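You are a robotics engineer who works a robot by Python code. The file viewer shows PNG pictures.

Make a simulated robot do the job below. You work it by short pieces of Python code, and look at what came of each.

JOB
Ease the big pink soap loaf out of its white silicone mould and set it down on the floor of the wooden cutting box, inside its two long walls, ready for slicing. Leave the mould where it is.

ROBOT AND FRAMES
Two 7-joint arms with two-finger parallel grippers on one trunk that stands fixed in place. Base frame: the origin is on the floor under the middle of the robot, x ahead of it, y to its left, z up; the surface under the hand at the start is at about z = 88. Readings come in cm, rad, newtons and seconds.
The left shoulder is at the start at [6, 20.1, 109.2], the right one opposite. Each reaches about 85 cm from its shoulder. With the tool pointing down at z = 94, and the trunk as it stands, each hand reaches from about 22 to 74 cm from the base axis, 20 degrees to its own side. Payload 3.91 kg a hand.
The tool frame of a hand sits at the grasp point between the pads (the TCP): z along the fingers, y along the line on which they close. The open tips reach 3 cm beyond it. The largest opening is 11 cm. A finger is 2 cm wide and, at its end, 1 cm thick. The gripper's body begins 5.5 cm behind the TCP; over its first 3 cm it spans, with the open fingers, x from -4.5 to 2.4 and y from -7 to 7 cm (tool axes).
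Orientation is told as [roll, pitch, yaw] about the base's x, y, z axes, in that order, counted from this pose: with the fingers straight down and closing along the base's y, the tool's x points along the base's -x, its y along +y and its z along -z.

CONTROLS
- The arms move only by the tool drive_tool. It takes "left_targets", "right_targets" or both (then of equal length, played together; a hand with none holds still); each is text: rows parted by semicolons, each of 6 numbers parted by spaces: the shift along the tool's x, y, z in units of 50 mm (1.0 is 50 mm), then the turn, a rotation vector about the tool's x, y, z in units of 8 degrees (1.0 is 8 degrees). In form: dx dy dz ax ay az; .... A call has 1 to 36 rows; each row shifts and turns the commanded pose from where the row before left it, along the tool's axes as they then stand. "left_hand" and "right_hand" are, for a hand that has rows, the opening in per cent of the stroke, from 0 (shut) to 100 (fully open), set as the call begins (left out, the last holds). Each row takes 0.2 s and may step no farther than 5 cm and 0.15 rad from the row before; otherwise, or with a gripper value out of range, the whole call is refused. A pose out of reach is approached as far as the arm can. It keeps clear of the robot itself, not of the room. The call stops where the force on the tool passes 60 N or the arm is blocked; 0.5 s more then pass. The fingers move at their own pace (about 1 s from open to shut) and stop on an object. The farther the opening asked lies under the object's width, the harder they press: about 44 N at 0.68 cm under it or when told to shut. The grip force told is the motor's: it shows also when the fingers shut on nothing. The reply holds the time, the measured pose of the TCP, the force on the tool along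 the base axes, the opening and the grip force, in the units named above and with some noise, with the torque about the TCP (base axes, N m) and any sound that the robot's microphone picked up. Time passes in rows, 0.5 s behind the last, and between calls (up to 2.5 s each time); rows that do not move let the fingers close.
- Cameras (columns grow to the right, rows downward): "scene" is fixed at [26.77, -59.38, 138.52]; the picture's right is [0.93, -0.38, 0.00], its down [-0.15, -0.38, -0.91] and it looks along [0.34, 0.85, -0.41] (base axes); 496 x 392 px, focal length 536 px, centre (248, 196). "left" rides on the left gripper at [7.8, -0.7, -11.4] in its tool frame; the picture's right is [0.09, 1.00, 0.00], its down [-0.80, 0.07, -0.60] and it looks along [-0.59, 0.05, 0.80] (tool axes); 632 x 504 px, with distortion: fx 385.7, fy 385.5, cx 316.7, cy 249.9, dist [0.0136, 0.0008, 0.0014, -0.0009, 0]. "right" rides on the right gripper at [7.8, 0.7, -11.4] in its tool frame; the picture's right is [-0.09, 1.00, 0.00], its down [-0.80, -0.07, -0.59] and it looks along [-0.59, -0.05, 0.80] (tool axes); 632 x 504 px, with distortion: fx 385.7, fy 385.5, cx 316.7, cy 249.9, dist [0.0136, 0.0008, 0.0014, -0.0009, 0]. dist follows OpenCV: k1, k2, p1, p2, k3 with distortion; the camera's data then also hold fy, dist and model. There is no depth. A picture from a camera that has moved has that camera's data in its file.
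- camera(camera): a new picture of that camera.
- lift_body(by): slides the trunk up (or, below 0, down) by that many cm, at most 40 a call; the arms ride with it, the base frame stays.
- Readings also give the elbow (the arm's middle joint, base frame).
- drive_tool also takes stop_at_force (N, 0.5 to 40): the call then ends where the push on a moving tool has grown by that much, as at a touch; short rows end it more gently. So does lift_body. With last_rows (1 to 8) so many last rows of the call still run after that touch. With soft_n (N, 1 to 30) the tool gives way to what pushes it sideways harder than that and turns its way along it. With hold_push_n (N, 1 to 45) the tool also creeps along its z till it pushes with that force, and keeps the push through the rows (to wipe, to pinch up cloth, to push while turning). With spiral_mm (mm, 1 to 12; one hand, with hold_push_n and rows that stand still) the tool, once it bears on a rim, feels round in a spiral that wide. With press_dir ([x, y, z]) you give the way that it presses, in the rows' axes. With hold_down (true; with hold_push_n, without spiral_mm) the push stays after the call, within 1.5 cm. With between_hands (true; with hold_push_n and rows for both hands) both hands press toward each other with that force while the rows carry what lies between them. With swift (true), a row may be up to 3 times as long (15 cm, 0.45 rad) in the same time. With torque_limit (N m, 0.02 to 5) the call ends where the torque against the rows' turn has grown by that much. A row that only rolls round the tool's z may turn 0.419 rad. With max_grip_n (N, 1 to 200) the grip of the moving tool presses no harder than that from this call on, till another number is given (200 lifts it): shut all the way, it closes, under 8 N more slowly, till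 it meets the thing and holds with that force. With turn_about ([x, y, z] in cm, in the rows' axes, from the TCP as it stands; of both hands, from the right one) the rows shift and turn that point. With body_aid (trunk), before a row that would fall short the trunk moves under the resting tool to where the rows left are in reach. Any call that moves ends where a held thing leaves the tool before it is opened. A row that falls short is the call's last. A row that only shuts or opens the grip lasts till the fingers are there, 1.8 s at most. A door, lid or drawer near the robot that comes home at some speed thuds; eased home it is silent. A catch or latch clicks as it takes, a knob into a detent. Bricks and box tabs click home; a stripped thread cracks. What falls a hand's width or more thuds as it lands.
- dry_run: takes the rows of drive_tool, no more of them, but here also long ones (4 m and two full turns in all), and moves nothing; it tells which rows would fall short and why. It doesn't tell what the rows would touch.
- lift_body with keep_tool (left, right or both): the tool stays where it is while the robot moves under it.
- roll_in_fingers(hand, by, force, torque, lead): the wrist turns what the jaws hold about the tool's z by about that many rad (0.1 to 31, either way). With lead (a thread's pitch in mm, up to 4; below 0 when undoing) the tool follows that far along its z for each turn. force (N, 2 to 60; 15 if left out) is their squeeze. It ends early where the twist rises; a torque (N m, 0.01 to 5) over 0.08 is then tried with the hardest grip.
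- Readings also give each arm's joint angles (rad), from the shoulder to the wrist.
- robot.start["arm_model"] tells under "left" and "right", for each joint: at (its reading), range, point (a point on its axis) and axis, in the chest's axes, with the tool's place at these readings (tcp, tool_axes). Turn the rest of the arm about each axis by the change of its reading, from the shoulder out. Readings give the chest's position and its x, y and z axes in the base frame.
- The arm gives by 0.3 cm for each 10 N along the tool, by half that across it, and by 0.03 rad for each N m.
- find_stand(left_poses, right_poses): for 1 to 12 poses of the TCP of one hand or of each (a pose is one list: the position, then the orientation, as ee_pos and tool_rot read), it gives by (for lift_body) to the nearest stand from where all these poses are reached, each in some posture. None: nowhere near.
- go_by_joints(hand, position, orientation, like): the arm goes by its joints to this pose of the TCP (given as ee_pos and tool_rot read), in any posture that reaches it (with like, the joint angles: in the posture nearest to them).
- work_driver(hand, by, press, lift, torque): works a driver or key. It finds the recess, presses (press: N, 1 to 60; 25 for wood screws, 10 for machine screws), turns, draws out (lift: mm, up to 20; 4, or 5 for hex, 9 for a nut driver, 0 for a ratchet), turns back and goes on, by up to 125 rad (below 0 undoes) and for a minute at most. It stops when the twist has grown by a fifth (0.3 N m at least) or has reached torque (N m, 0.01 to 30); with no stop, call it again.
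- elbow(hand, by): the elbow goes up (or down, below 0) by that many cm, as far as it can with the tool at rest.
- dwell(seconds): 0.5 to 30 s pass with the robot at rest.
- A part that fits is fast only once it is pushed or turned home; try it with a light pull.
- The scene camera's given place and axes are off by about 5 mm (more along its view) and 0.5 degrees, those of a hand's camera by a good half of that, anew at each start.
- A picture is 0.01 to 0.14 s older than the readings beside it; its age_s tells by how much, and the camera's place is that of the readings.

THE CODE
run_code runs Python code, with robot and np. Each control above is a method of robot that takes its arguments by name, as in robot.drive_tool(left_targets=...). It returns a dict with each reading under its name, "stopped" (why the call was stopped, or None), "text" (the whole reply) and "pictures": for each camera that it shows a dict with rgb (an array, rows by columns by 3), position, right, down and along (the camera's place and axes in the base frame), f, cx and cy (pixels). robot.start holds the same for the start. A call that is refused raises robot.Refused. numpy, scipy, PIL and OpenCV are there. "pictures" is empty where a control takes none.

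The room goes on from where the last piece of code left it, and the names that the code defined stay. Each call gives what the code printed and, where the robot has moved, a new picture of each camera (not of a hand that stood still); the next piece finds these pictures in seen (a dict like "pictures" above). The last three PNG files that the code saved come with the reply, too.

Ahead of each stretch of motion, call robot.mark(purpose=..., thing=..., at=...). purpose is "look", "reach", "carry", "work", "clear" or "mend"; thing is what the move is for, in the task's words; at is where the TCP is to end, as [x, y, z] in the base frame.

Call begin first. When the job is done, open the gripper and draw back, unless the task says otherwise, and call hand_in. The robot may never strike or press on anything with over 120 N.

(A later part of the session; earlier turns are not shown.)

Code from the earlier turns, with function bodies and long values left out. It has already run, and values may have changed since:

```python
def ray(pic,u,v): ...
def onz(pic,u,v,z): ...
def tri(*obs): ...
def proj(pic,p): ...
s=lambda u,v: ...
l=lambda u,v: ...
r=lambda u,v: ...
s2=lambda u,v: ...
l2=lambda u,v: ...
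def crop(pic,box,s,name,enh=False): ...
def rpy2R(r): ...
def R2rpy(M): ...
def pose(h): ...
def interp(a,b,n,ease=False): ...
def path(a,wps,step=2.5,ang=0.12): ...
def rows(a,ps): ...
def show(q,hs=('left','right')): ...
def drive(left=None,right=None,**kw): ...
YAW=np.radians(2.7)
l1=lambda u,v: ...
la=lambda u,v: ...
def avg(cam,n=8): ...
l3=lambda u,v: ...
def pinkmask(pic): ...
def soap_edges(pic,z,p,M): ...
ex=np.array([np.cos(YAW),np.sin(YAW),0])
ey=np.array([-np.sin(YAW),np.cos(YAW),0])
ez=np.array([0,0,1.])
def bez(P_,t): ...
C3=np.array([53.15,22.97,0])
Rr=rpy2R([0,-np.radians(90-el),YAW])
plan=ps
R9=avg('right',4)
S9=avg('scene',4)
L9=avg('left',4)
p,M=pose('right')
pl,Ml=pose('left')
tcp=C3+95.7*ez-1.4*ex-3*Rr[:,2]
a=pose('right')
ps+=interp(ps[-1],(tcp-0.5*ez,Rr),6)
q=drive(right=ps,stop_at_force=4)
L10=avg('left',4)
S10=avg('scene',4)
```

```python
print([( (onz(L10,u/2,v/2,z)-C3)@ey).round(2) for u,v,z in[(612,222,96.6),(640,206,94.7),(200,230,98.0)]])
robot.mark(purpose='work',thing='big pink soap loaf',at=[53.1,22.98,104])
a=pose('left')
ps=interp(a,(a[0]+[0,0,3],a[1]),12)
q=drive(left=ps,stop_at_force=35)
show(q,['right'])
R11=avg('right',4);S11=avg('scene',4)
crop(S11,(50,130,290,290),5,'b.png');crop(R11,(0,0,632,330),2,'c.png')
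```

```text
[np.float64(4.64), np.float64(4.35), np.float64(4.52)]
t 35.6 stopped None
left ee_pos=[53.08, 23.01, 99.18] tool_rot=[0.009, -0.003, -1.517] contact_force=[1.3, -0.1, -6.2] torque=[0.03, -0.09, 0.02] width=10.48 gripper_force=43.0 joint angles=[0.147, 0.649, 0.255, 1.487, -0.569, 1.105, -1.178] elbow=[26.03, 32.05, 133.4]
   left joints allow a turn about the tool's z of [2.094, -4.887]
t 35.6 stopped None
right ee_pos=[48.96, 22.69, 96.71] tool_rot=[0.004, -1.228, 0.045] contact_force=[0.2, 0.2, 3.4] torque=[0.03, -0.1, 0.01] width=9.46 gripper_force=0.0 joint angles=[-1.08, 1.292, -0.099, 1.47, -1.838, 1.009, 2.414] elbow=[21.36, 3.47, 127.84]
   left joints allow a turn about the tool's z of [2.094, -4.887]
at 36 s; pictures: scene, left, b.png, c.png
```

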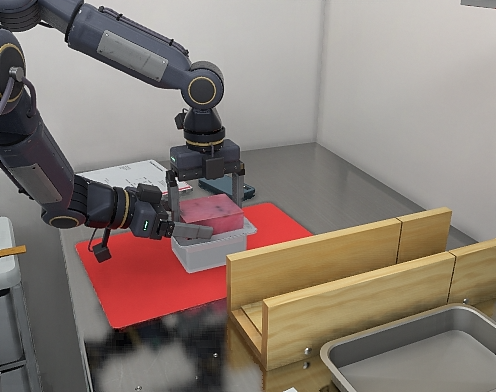

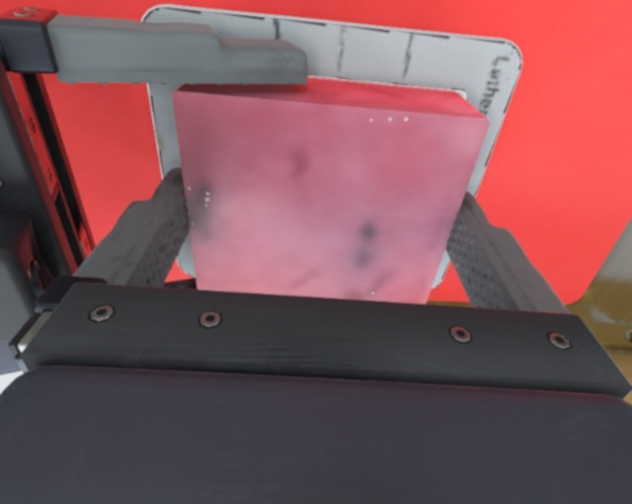

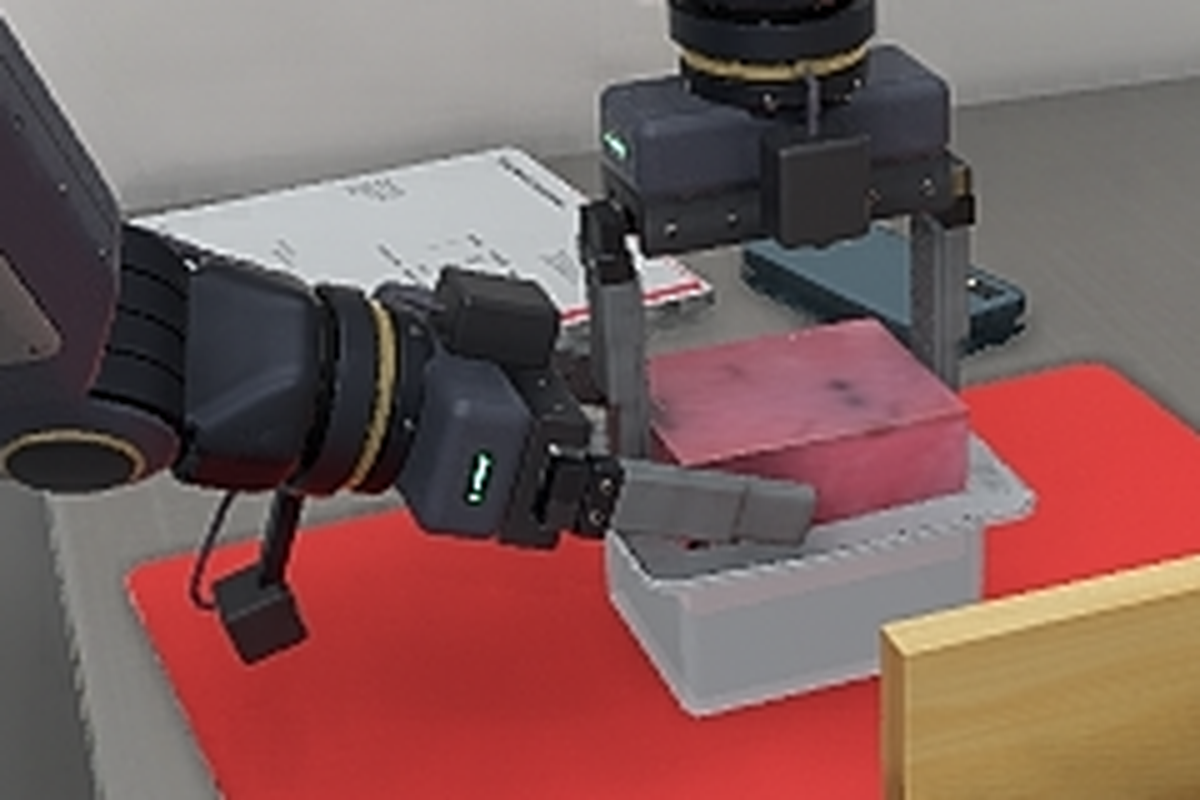

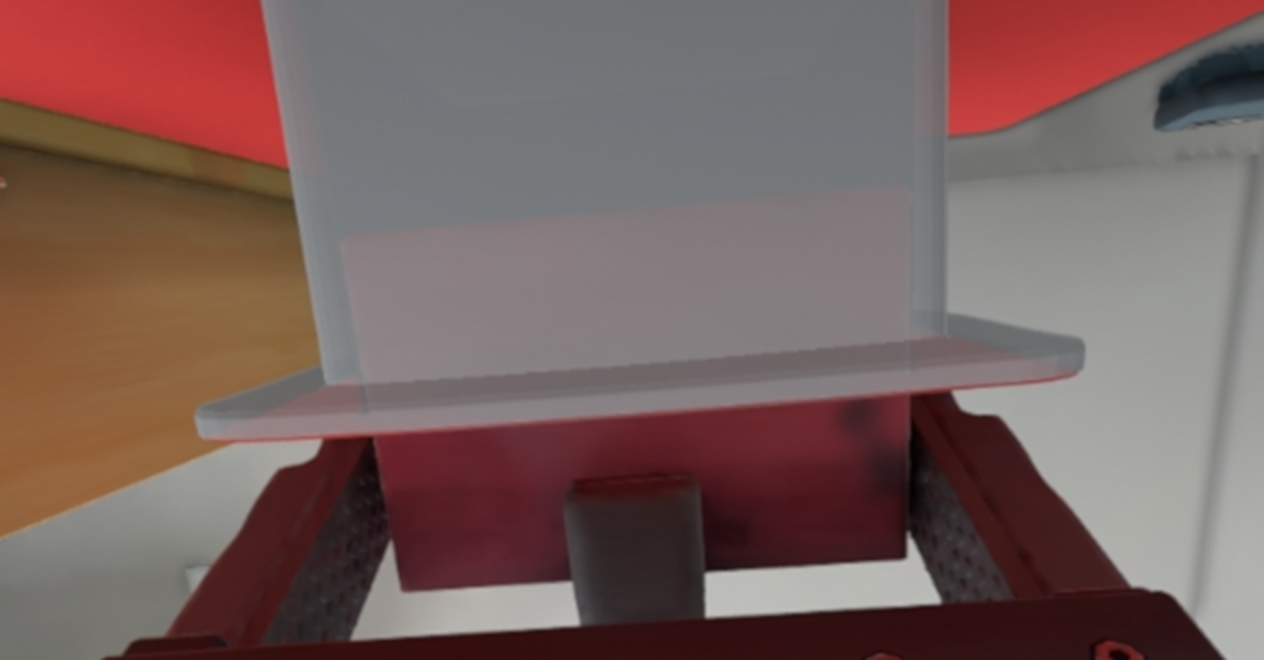

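```python
robot.mark(purpose='carry',thing='big pink soap loaf',at=[53.3,23.0,108.5])
a=pose('left')
ps=[(a[0]+[dx,0,dz],a[1]) for dx,dz in[(0,.4),(0,.9),(0,1.5),(0,2.1),(0,2.7),(0,3.4),(0,4.3),(0.05,5.5),(0.1,6.9),(0.2,8.3),(0.25,9.3)]]
q=drive(left=ps)
show(q,['right'])
```

```text
t 38.4 stopped None
left ee_pos=[53.37, 23.03, 108.11] tool_rot=[0.003, -0.001, -1.517] contact_force=[0.2, 1.5, -5.5] torque=[-0.01, -0.05, -0.01] width=10.46 gripper_force=42.6 joint angles=[0.094, 0.56, 0.288, 1.337, -0.511, 1.346, -1.227] elbow=[23.84, 31.4, 135.35]
   left joints allow a turn about the tool's z of [1.92, -4.712]
t 38.4 stopped None
right ee_pos=[48.99, 22.7, 96.7] tool_rot=[0.004, -1.228, 0.045] contact_force=[-0.1, -0.3, 2.8] torque=[-0.01, -0.06, 0.0] width=9.46 gripper_force=0.1 joint angles=[-1.08, 1.293, -0.099, 1.468, -1.836, 1.009, 2.412] elbow=[21.36, 3.47, 127.84]
   left joints allow a turn about the tool's z of [1.92, -4.712]
at 38 s; pictures: scene, left
```

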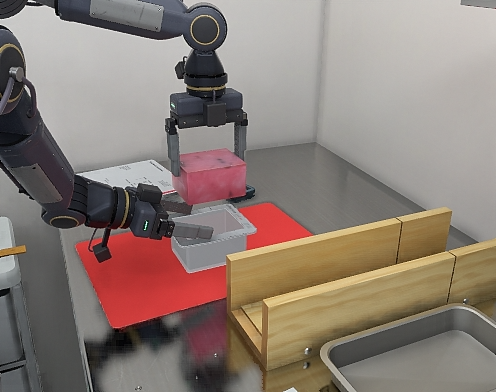

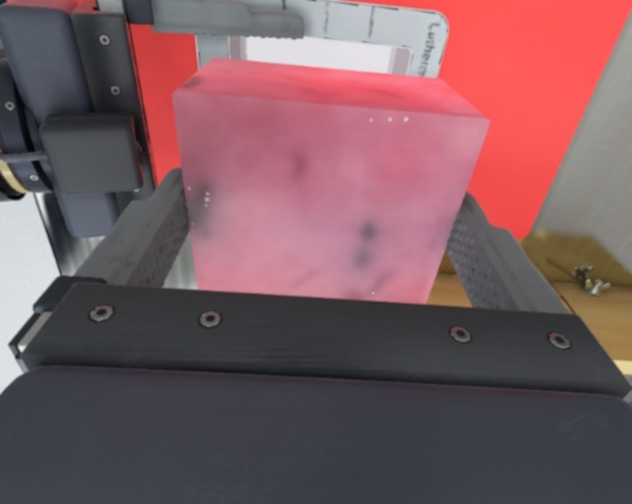

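```python
S12=avg('scene',4);L12=avg('left',4);R12=avg('right',4)
crop(S12,(150,100,300,290),6,'a.png');crop(L12,(150,0,632,330),3,'b.png');crop(R12,(0,0,632,330),2,'c.png')
pl,Ml=pose('left')
for nm,pts in[('top',[(172.5,94),(488.5,119)]),('bot',[(212,58.5),(439,79)])]:
    for z in np.arange(99,108,0.05):
        w=[onz(L12,*p,z) for p in pts]
        if np.linalg.norm(w[0]-w[1])<10.48:
            print(nm,z,[(Ml.T@(x-pl)).round(2) for x in w]);break
def boxy(x): return -1.35+(x-50.6)*0.046
Rq=rpy2R([0,0,YAW-np.pi/2])
for X in(60,61,62,63):
    a=pose('left')
    ps=path(a,[([X,boxy(X),107.5],Rq),([X,boxy(X),97],Rq)])
    print(X,robot.dry_run(left_targets=rows(a,ps))['text'])
```

```text
top 106.34999999999958 [array([ 3.91, -4.93,  1.74]), array([4.01, 5.52, 1.77])]
bot 100.19999999999993 [array([ 3.83, -4.99,  7.89]), array([3.88, 5.47, 7.92])]
60 left hand would fall short: row 10, 12, 13, 14, 15 (row 10: the arm would meet the other arm; short by 1.5 cm and 0.0 rad; no clear posture reaches the last pose from here; it does with the tool turned by [0.017, -0.262, 0.0] rad about the base axes; with body_aid the robot looks for a place from which the rows are in reach)
61 left hand would fall short: row 11, 14, 15, 16 (row 11: the arm would meet the other arm; short by 2.2 cm and 0.0 rad; no clear posture reaches the last pose from here; it does with the tool turned by [-0.175, -0.192, 0.0] rad about the base axes; with body_aid the robot looks for a place from which the rows are in reach)
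62 left hand would fall short: row 10, 11, 15, 16 (row 10: the arm would meet the other arm; short by 1.1 cm and 0.0 rad; no clear posture reaches the last pose from here; it does with the tool turned by [-0.175, -0.192, 0.0] rad about the base axes; with body_aid the robot looks for a place from which the rows are in reach)
63 left hand would fall short: row 10, 11, 14, 15, 16 (row 10: the arm would meet the other arm; short by 2.0 cm and 0.0 rad; no clear posture reaches the last pose from here; it does with the tool turned by [-0.175, -0.192, 0.0] rad about the base axes; with body_aid the robot looks for a place from which the rows are in reach)
at 38 s; pictures: scene, a.png, b.png, c.png
```

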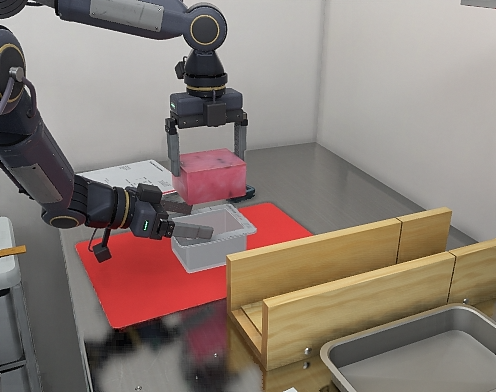

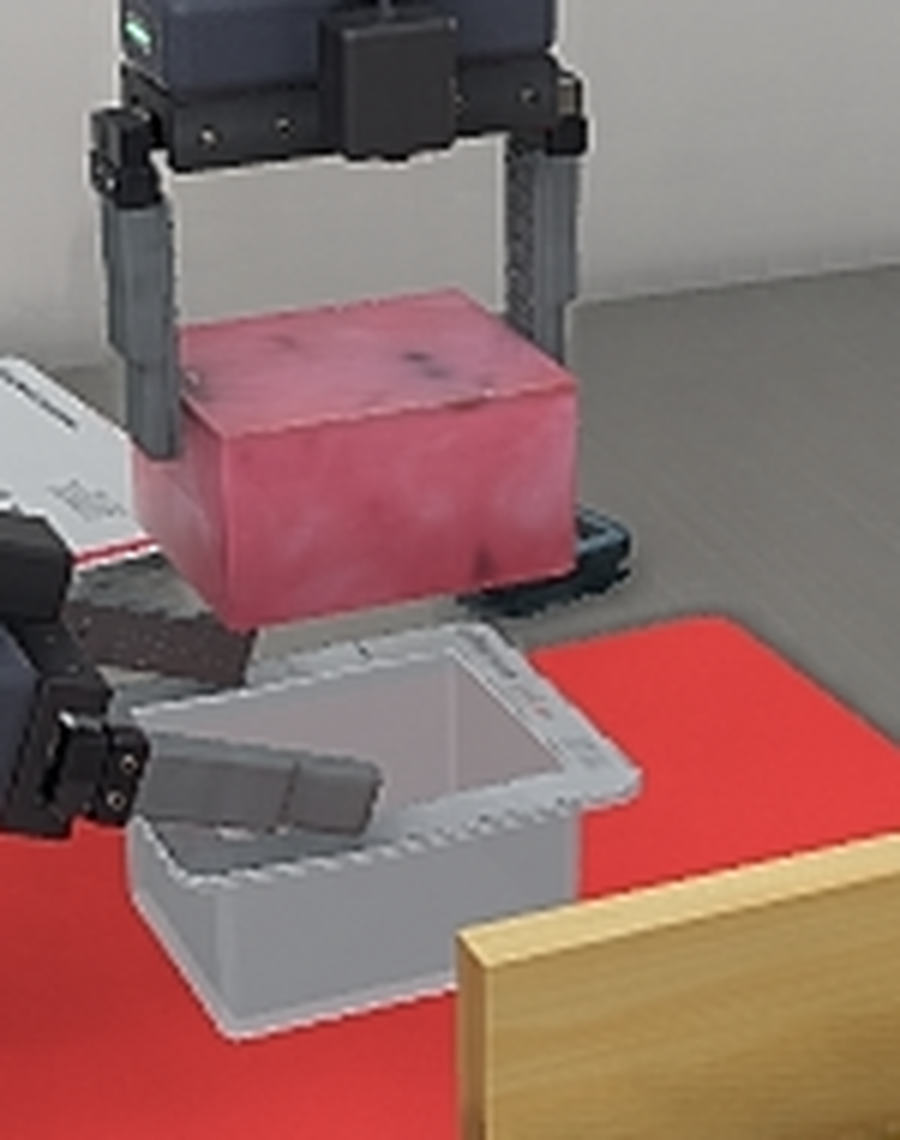

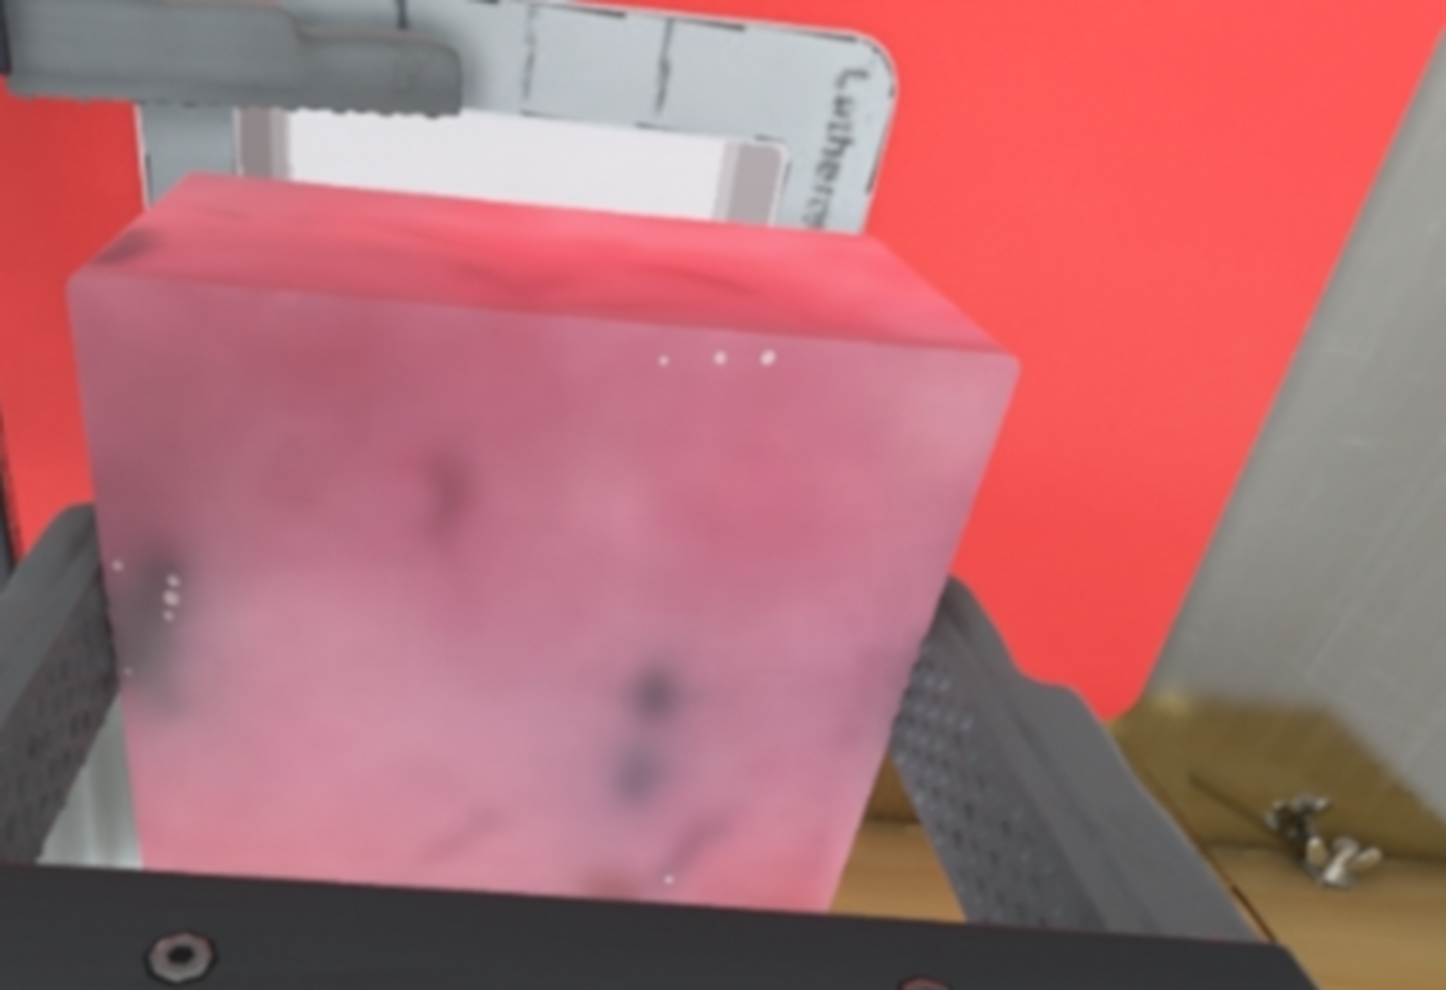

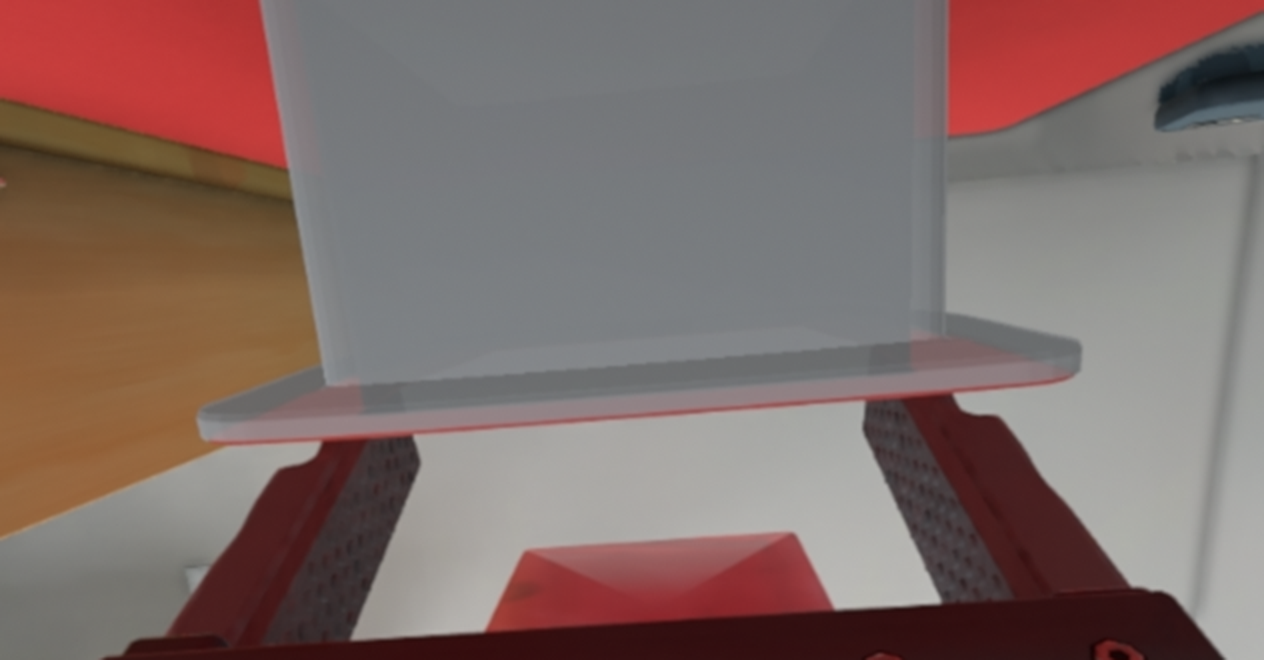

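```python
a=pose('right')
end=(np.array([39.,-17,114]),rpy2R([0,-0.5,0]))
ps=[(a[0]+d,a[1]) for d in (0.5*ez-0.1*ex,1.1*ez-0.9*ex,1.6*ez-2.4*ex,2.1*ez-4.4*ex,2.6*ez-6.6*ex)]
b=ps[-1]; N=16
ori=interp(b,end,N)
for i in range(1,N+1):
    t=i/N
    ps.append((bez([b[0],b[0]+[-5,-1,2],[39,-6,112],end[0]],t),ori[i-1][1]))
print(np.round([p[0] for p in ps],1))
t_=robot.dry_run(right_targets=rows(a,ps))['text'];print(t_)
if t_.startswith('every'):
    robot.mark(purpose='clear',thing='white silicone mould',at=list(end[0]))
    q=drive(right=ps)
    for X in(60,61,62,63,64):
        a=pose('left')
        ps=path(a,[([X,boxy(X),108.2],Rq),([X,boxy(X),97],Rq)])
        print(X,robot.dry_run(left_targets=rows(a,ps))['text'])
```

```text
[[ 48.9  22.7  97.2]
 [ 48.1  22.7  97.8]
 [ 46.6  22.6  98.3]
 [ 44.6  22.5  98.8]
 [ 42.4  22.4  99.3]
 [ 41.5  21.9  99.8]
 [ 40.8  20.9 100.4]
 [ 40.2  19.3 101.2]
 [ 39.8  17.4 102.2]
 [ 39.4  15.  103.2]
 [ 39.1  12.4 104.3]
 [ 38.9   9.5 105.5]
 [ 38.8   6.4 106.6]
 [ 38.8   3.3 107.8]
 [ 38.8   0.  109. ]
 [ 38.8  -3.2 110.1]
 [ 38.8  -6.3 111.1]
 [ 38.9  -9.4 112.1]
 [ 38.9 -12.2 112.9]
 [ 39.  -14.8 113.5]
 [ 39.  -17.  114. ]]
every row is in reach
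t 43.3 stopped None
right ee_pos=[39.21, -16.84, 113.97] tool_rot=[-0.001, -0.499, 0.007] contact_force=[-0.5, -0.9, 0.5] torque=[0.0, -0.02, 0.01] width=9.46 gripper_force=0.0 joint angles=[-0.536, -0.077, -0.091, 2.091, -0.667, 0.895, 0.714] elbow=[3.87, -33.02, 140.21]
   right joints allow a turn about the tool's z of [2.269, -3.665]
60 every row is in reach
61 every row is in reach
62 every row is in reach
63 every row is in reach
64 every row is in reach
at 43 s; pictures: scene, right
```

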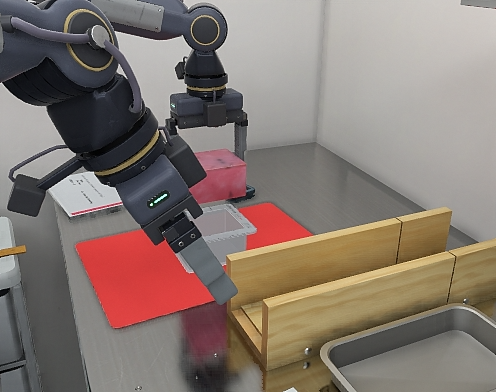

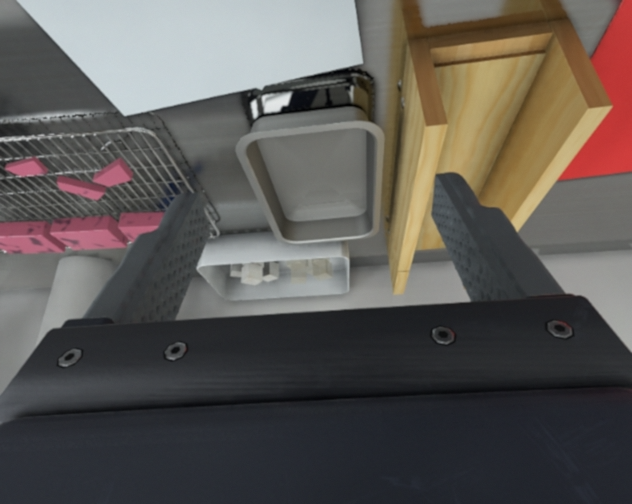

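```python
X=63.5
a=pose('left'); end=(np.array([X,boxy(X)+0.2,107.6]),Rq)
N=14; ori=interp(a,end,N); ps=[]
for i in range(1,N+1):
    t=i/N; t=0.4*t+0.6*(3*t*t-2*t**3)
    ps.append((bez([a[0],[57,16,109.2],end[0]+[-0.5,2,1.8],end[0]],t),ori[i-1][1]))
t_=robot.dry_run(left_targets=rows(a,ps))['text'];print(t_)
if t_.startswith('every'):
    robot.mark(purpose='carry',thing='big pink soap loaf',at=[X,boxy(X)+0.2,97.4])
    q=drive(left=ps)
    S13=avg('scene',4);L13=avg('left',4);R13=avg('right',4)
    crop(S13,(210,120,496,392),4,'a.png');crop(L13,(0,0,632,330),2,'b.png');crop(R13,(380,0,632,330),4,'c.png')
```

```text
every row is in reach
t 46.7 stopped None
left ee_pos=[63.28, -0.77, 107.72] tool_rot=[0.008, 0.0, -1.524] contact_force=[-0.5, 0.4, -5.7] torque=[0.01, -0.04, 0.0] width=10.46 gripper_force=42.3 joint angles=[-0.375, 1.197, 0.264, 0.433, -0.559, 1.679, -1.052] elbow=[35.32, 13.58, 124.73]
   left joints allow a turn about the tool's z of [1.92, -4.189]
at 47 s; pictures: scene, left, a.png, b.png, c.png
```

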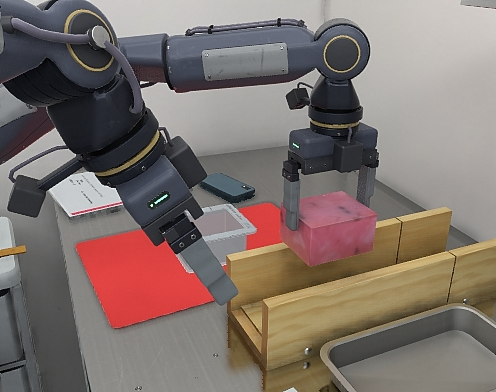

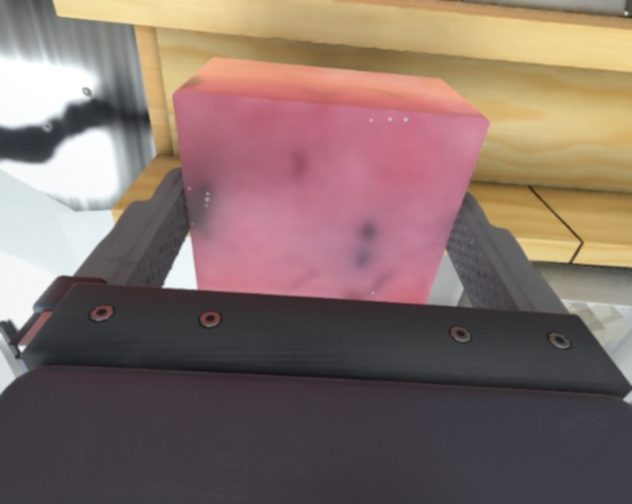

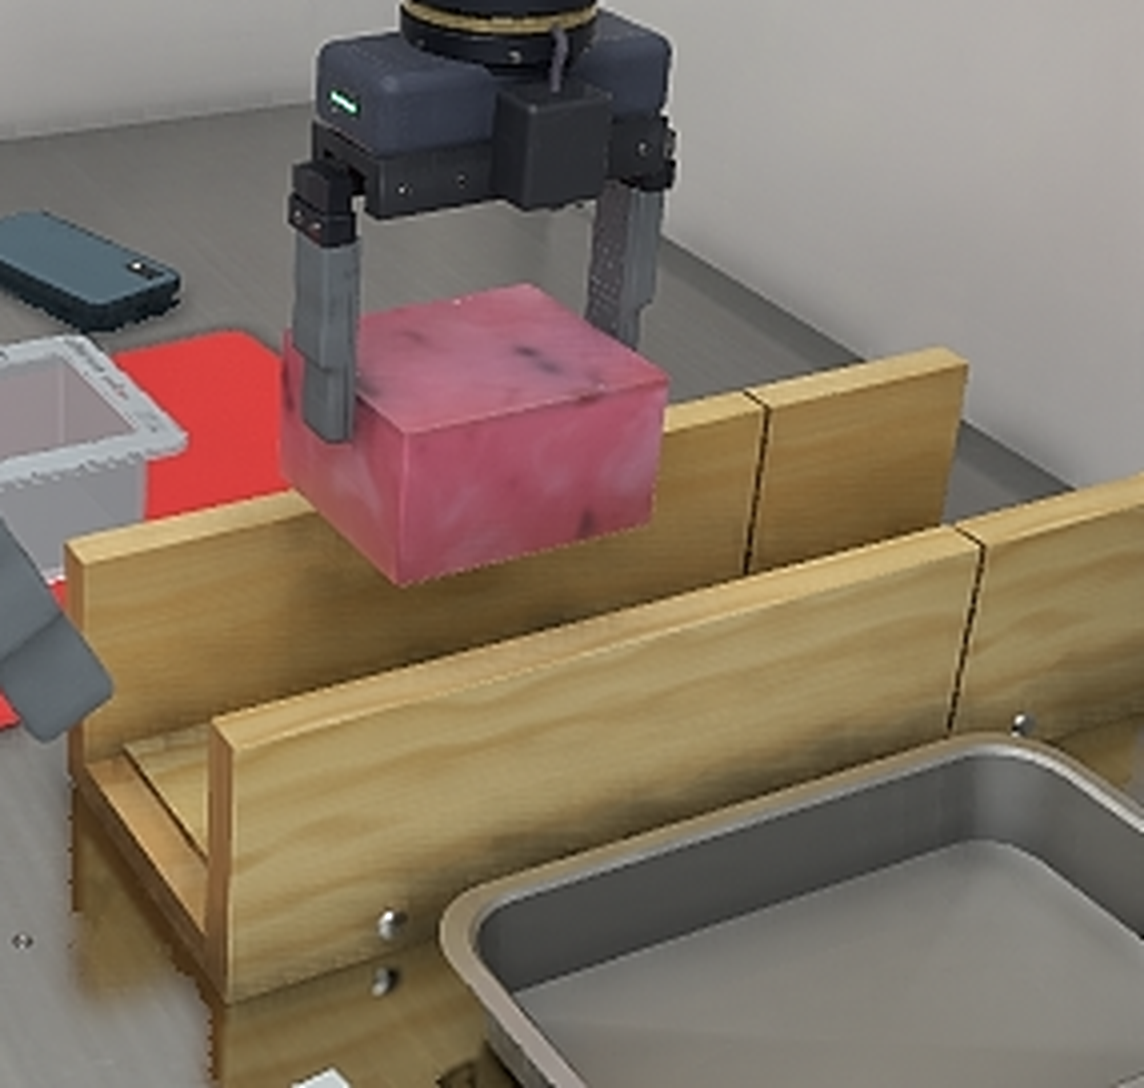

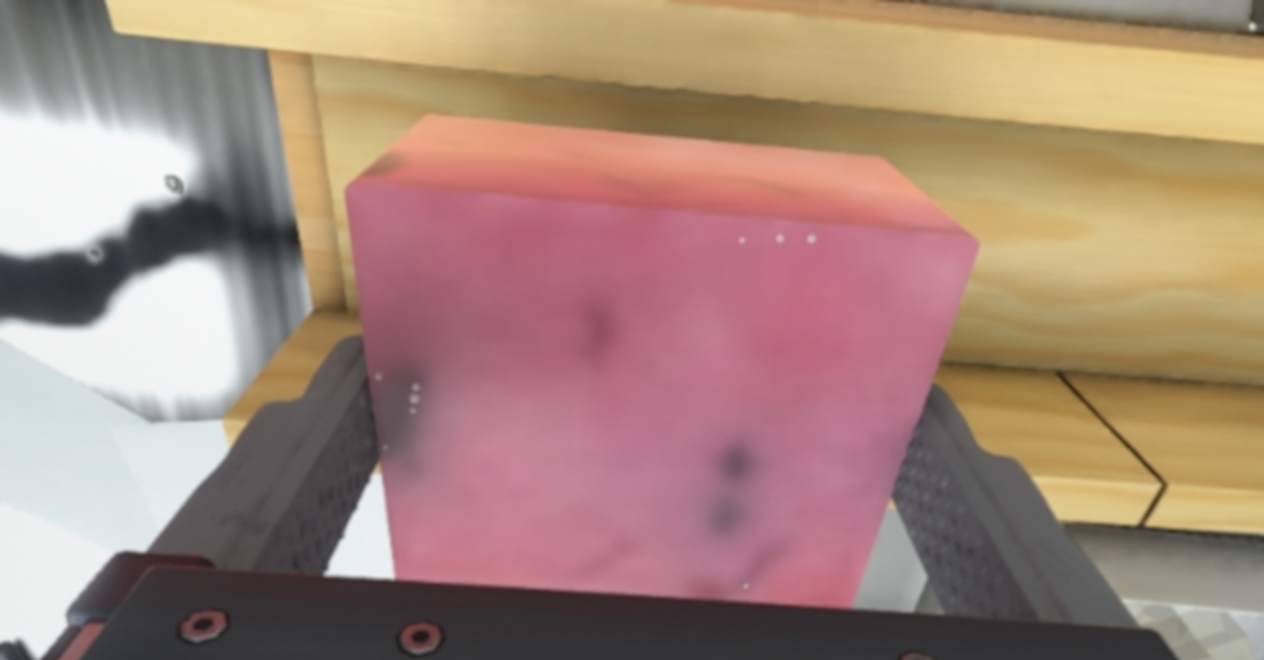

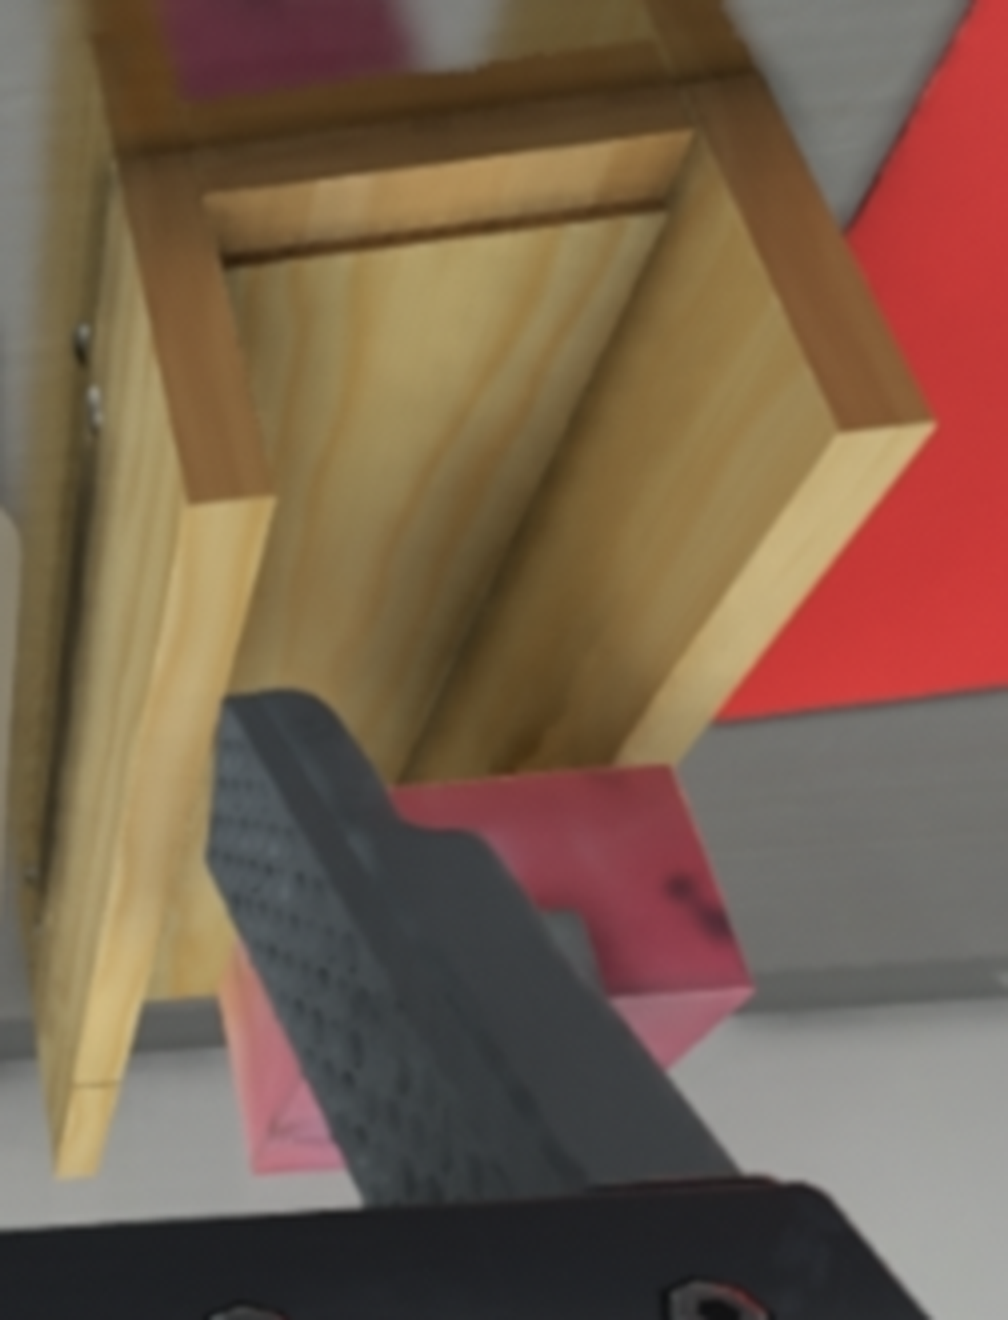

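```python
pl,Ml=pose('left')
f=lambda u,v,z:round(float((onz(L13,u/2-.5,v/2-.5,z)-pl)@ey),2)
for z in(98.0,98.4):
    print(z,'left wall',f(116,33,z),f(600,82,z),f(1250,142,z),'right wall',f(222,420,z),f(1165,486,z))
for z in(99.9,100.3): print('loaf bottom',f(428,114,z),f(880,157,z))
print('floor right', f(1060,372,89.8),f(350,315,89.8))
```

```text
98.0 left wall 4.84 4.83 4.83 right wall -5.58 -5.65
98.4 left wall 4.9 4.89 4.88 right wall -5.32 -5.39
loaf bottom 4.14 4.11
loaf bottom 4.22 4.19
floor right -5.57 -5.45
at 47 s; pictures: none, as the robot has not moved
```

```python
a=pose('left'); xy=a[0][:2]+[0.05,-0.1]
robot.mark(purpose='carry',thing='big pink soap loaf',at=[*xy,97.4])
ps=interp(a,(np.array([*xy,98.8]),Rq),18)
ps+=interp(ps[-1],(np.array([*xy,96.4]),Rq),12)
q=drive(left=ps,stop_at_force=5)
```

```text
t 52.9 stopped stopped in row 28 (left hand): the force on the tool changed by as much as was asked; the commanded pose now lies on the row's line, as far along as the tool got
left ee_pos=[63.39, -0.86, 97.13] tool_rot=[0.008, 0.0, -1.524] contact_force=[0.1, -0.4, -2.0] torque=[0.0, 0.03, -0.04] width=10.46 gripper_force=42.7 joint angles=[-0.3, 1.236, 0.243, 0.686, -0.562, 1.4, -0.986] elbow=[36.42, 15.1, 122.73]
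   left joints allow a turn about the tool's z of [2.094, -4.189]
   stopped in row 28 (left hand) the force on the tool changed by as much as was asked; the commanded pose now lies on the row's line, as far along as the tool got
at 53 s; pictures: scene, left
```

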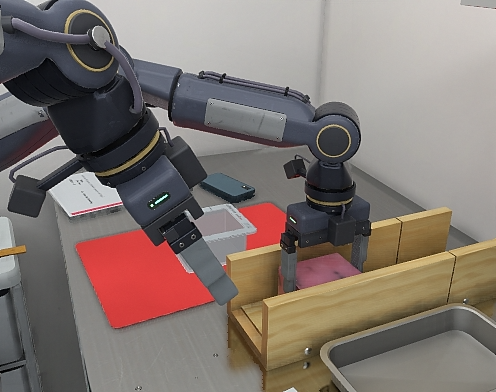

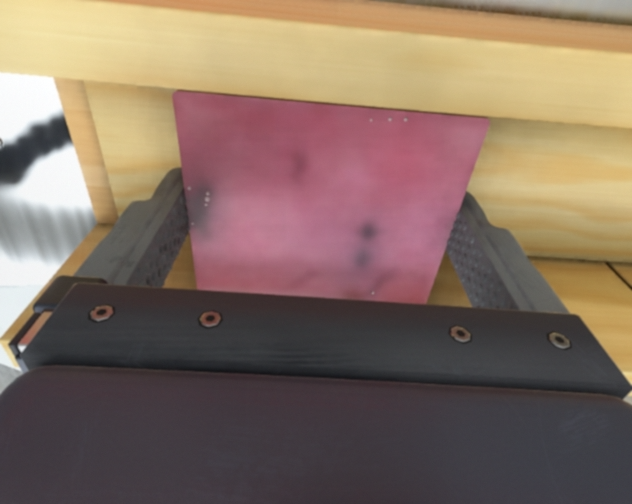

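```python
a=pose('left')
end=np.array([58.,4,112])
robot.mark(purpose='clear',thing='big pink soap loaf',at=list(end))
ps=[(a[0]+[0,0,dz],a[1]) for dz in(-0.08,-0.08,-0.08,-0.08)]
q=drive(left=ps,left_hand=100)
if q['left_width']>10.85:
    a=pose('left')
    ps=[(a[0]+[0,0,dz],a[1]) for dz in(0.5,1.2,2.1,3.3,4.8,6.5)]
    b=ps[-1][0]
    ps+=[(bez([b,b+[0,0,5],end],t),a[1]) for t in(0.2,0.4,0.6,0.78,0.92,1)]
    q=drive(left=ps)
    S14=avg('scene',4);R14=avg('right',4);L14=avg('left',4)
    crop(S14,(140,150,496,392),4,'a.png');crop(R14,(380,0,632,330),3,'c.png')
```

```text
t 54.8 stopped None
left ee_pos=[63.33, -0.87, 97.22] tool_rot=[-0.004, 0.002, -1.526] contact_force=[-0.6, -0.5, -0.7] torque=[-0.01, 0.04, 0.0] width=10.98 gripper_force=0.1 joint angles=[-0.3, 1.246, 0.243, 0.667, -0.56, 1.415, -0.991] elbow=[36.83, 14.91, 122.61]
   left_mean force [-0.22, 0.18, 0.06]
   right_mean force [0.1, -0.14, -0.22]
   left joints allow a turn about the tool's z of [2.094, -4.189]
t 57.7 stopped None
left ee_pos=[57.84, 4.04, 111.66] tool_rot=[-0.004, 0.002, -1.526] contact_force=[0.0, 0.8, 0.8] torque=[0.02, -0.01, 0.0] width=10.98 gripper_force=0.1 joint angles=[-0.309, 0.885, 0.26, 0.873, -0.508, 1.581, -0.991] elbow=[31.06, 20.08, 131.97]
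   left joints allow a turn about the tool's z of [2.094, -4.363]
at 58 s; pictures: scene, left, a.png, c.png
```

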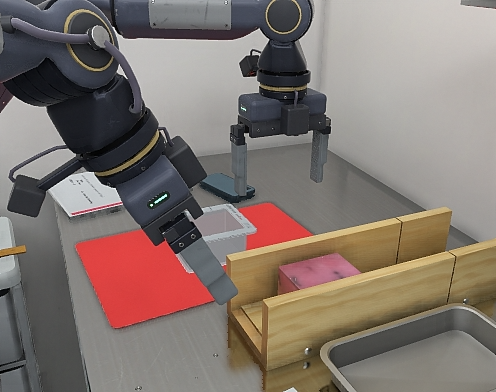

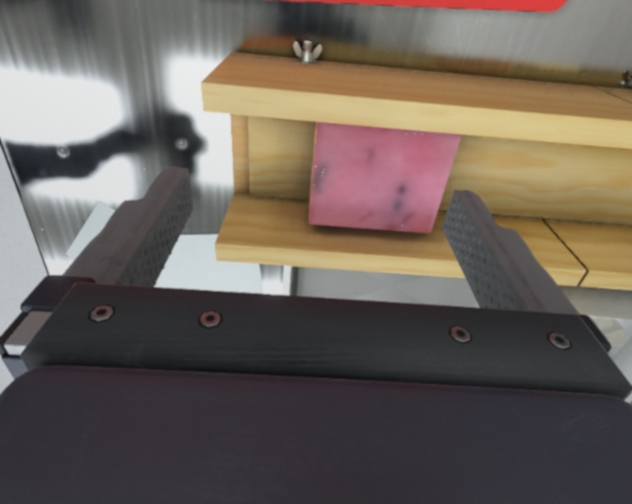

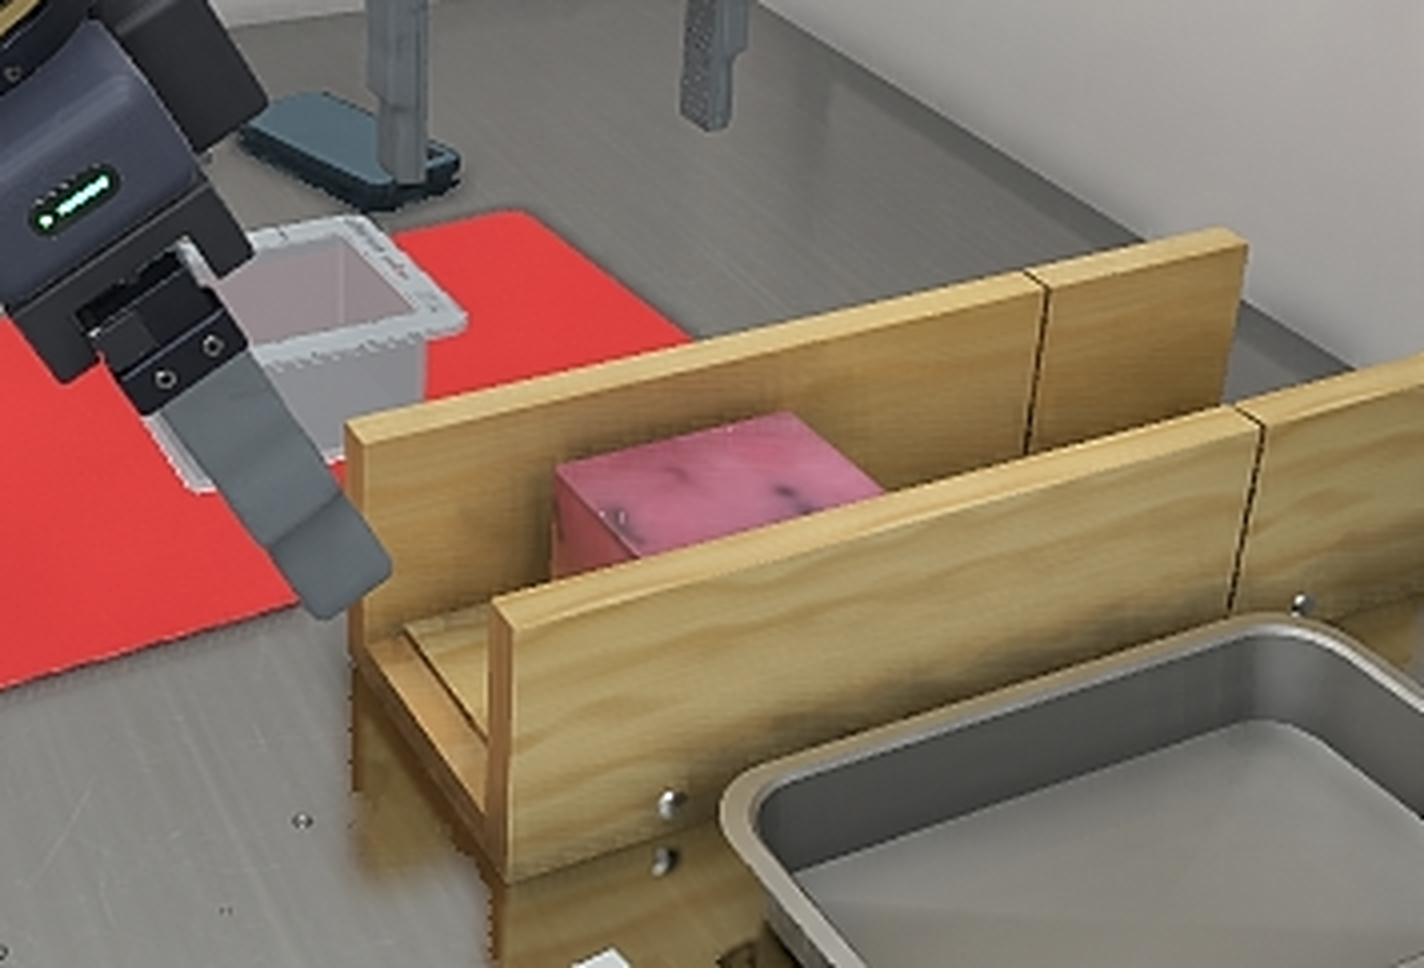

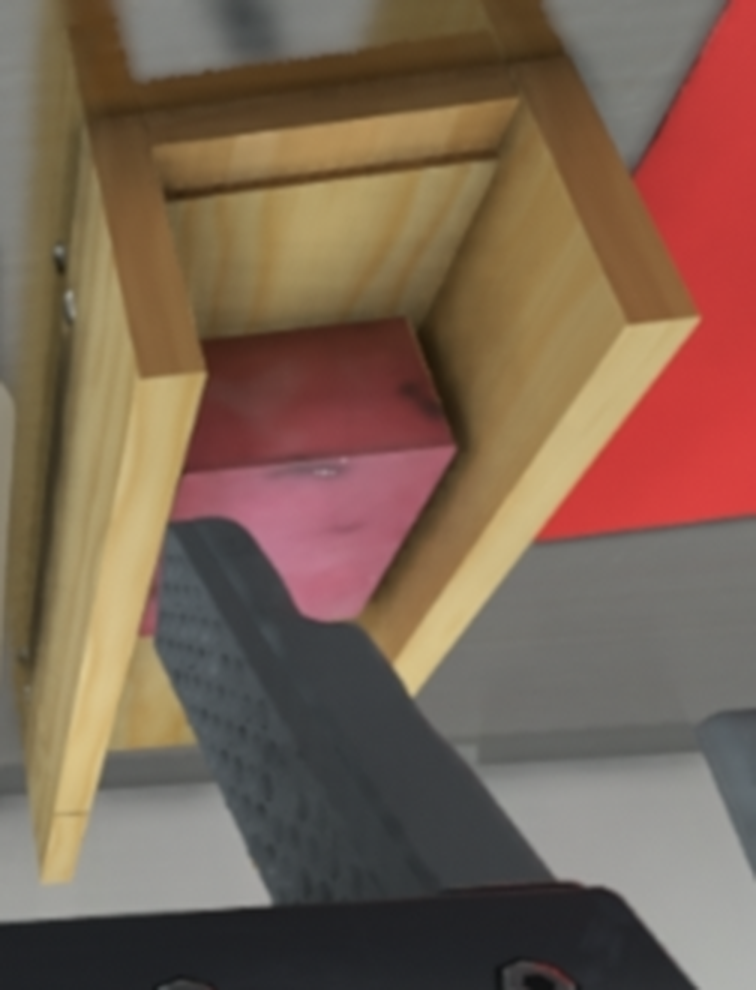

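Request:
hand_in()

```text
Handed in.
```

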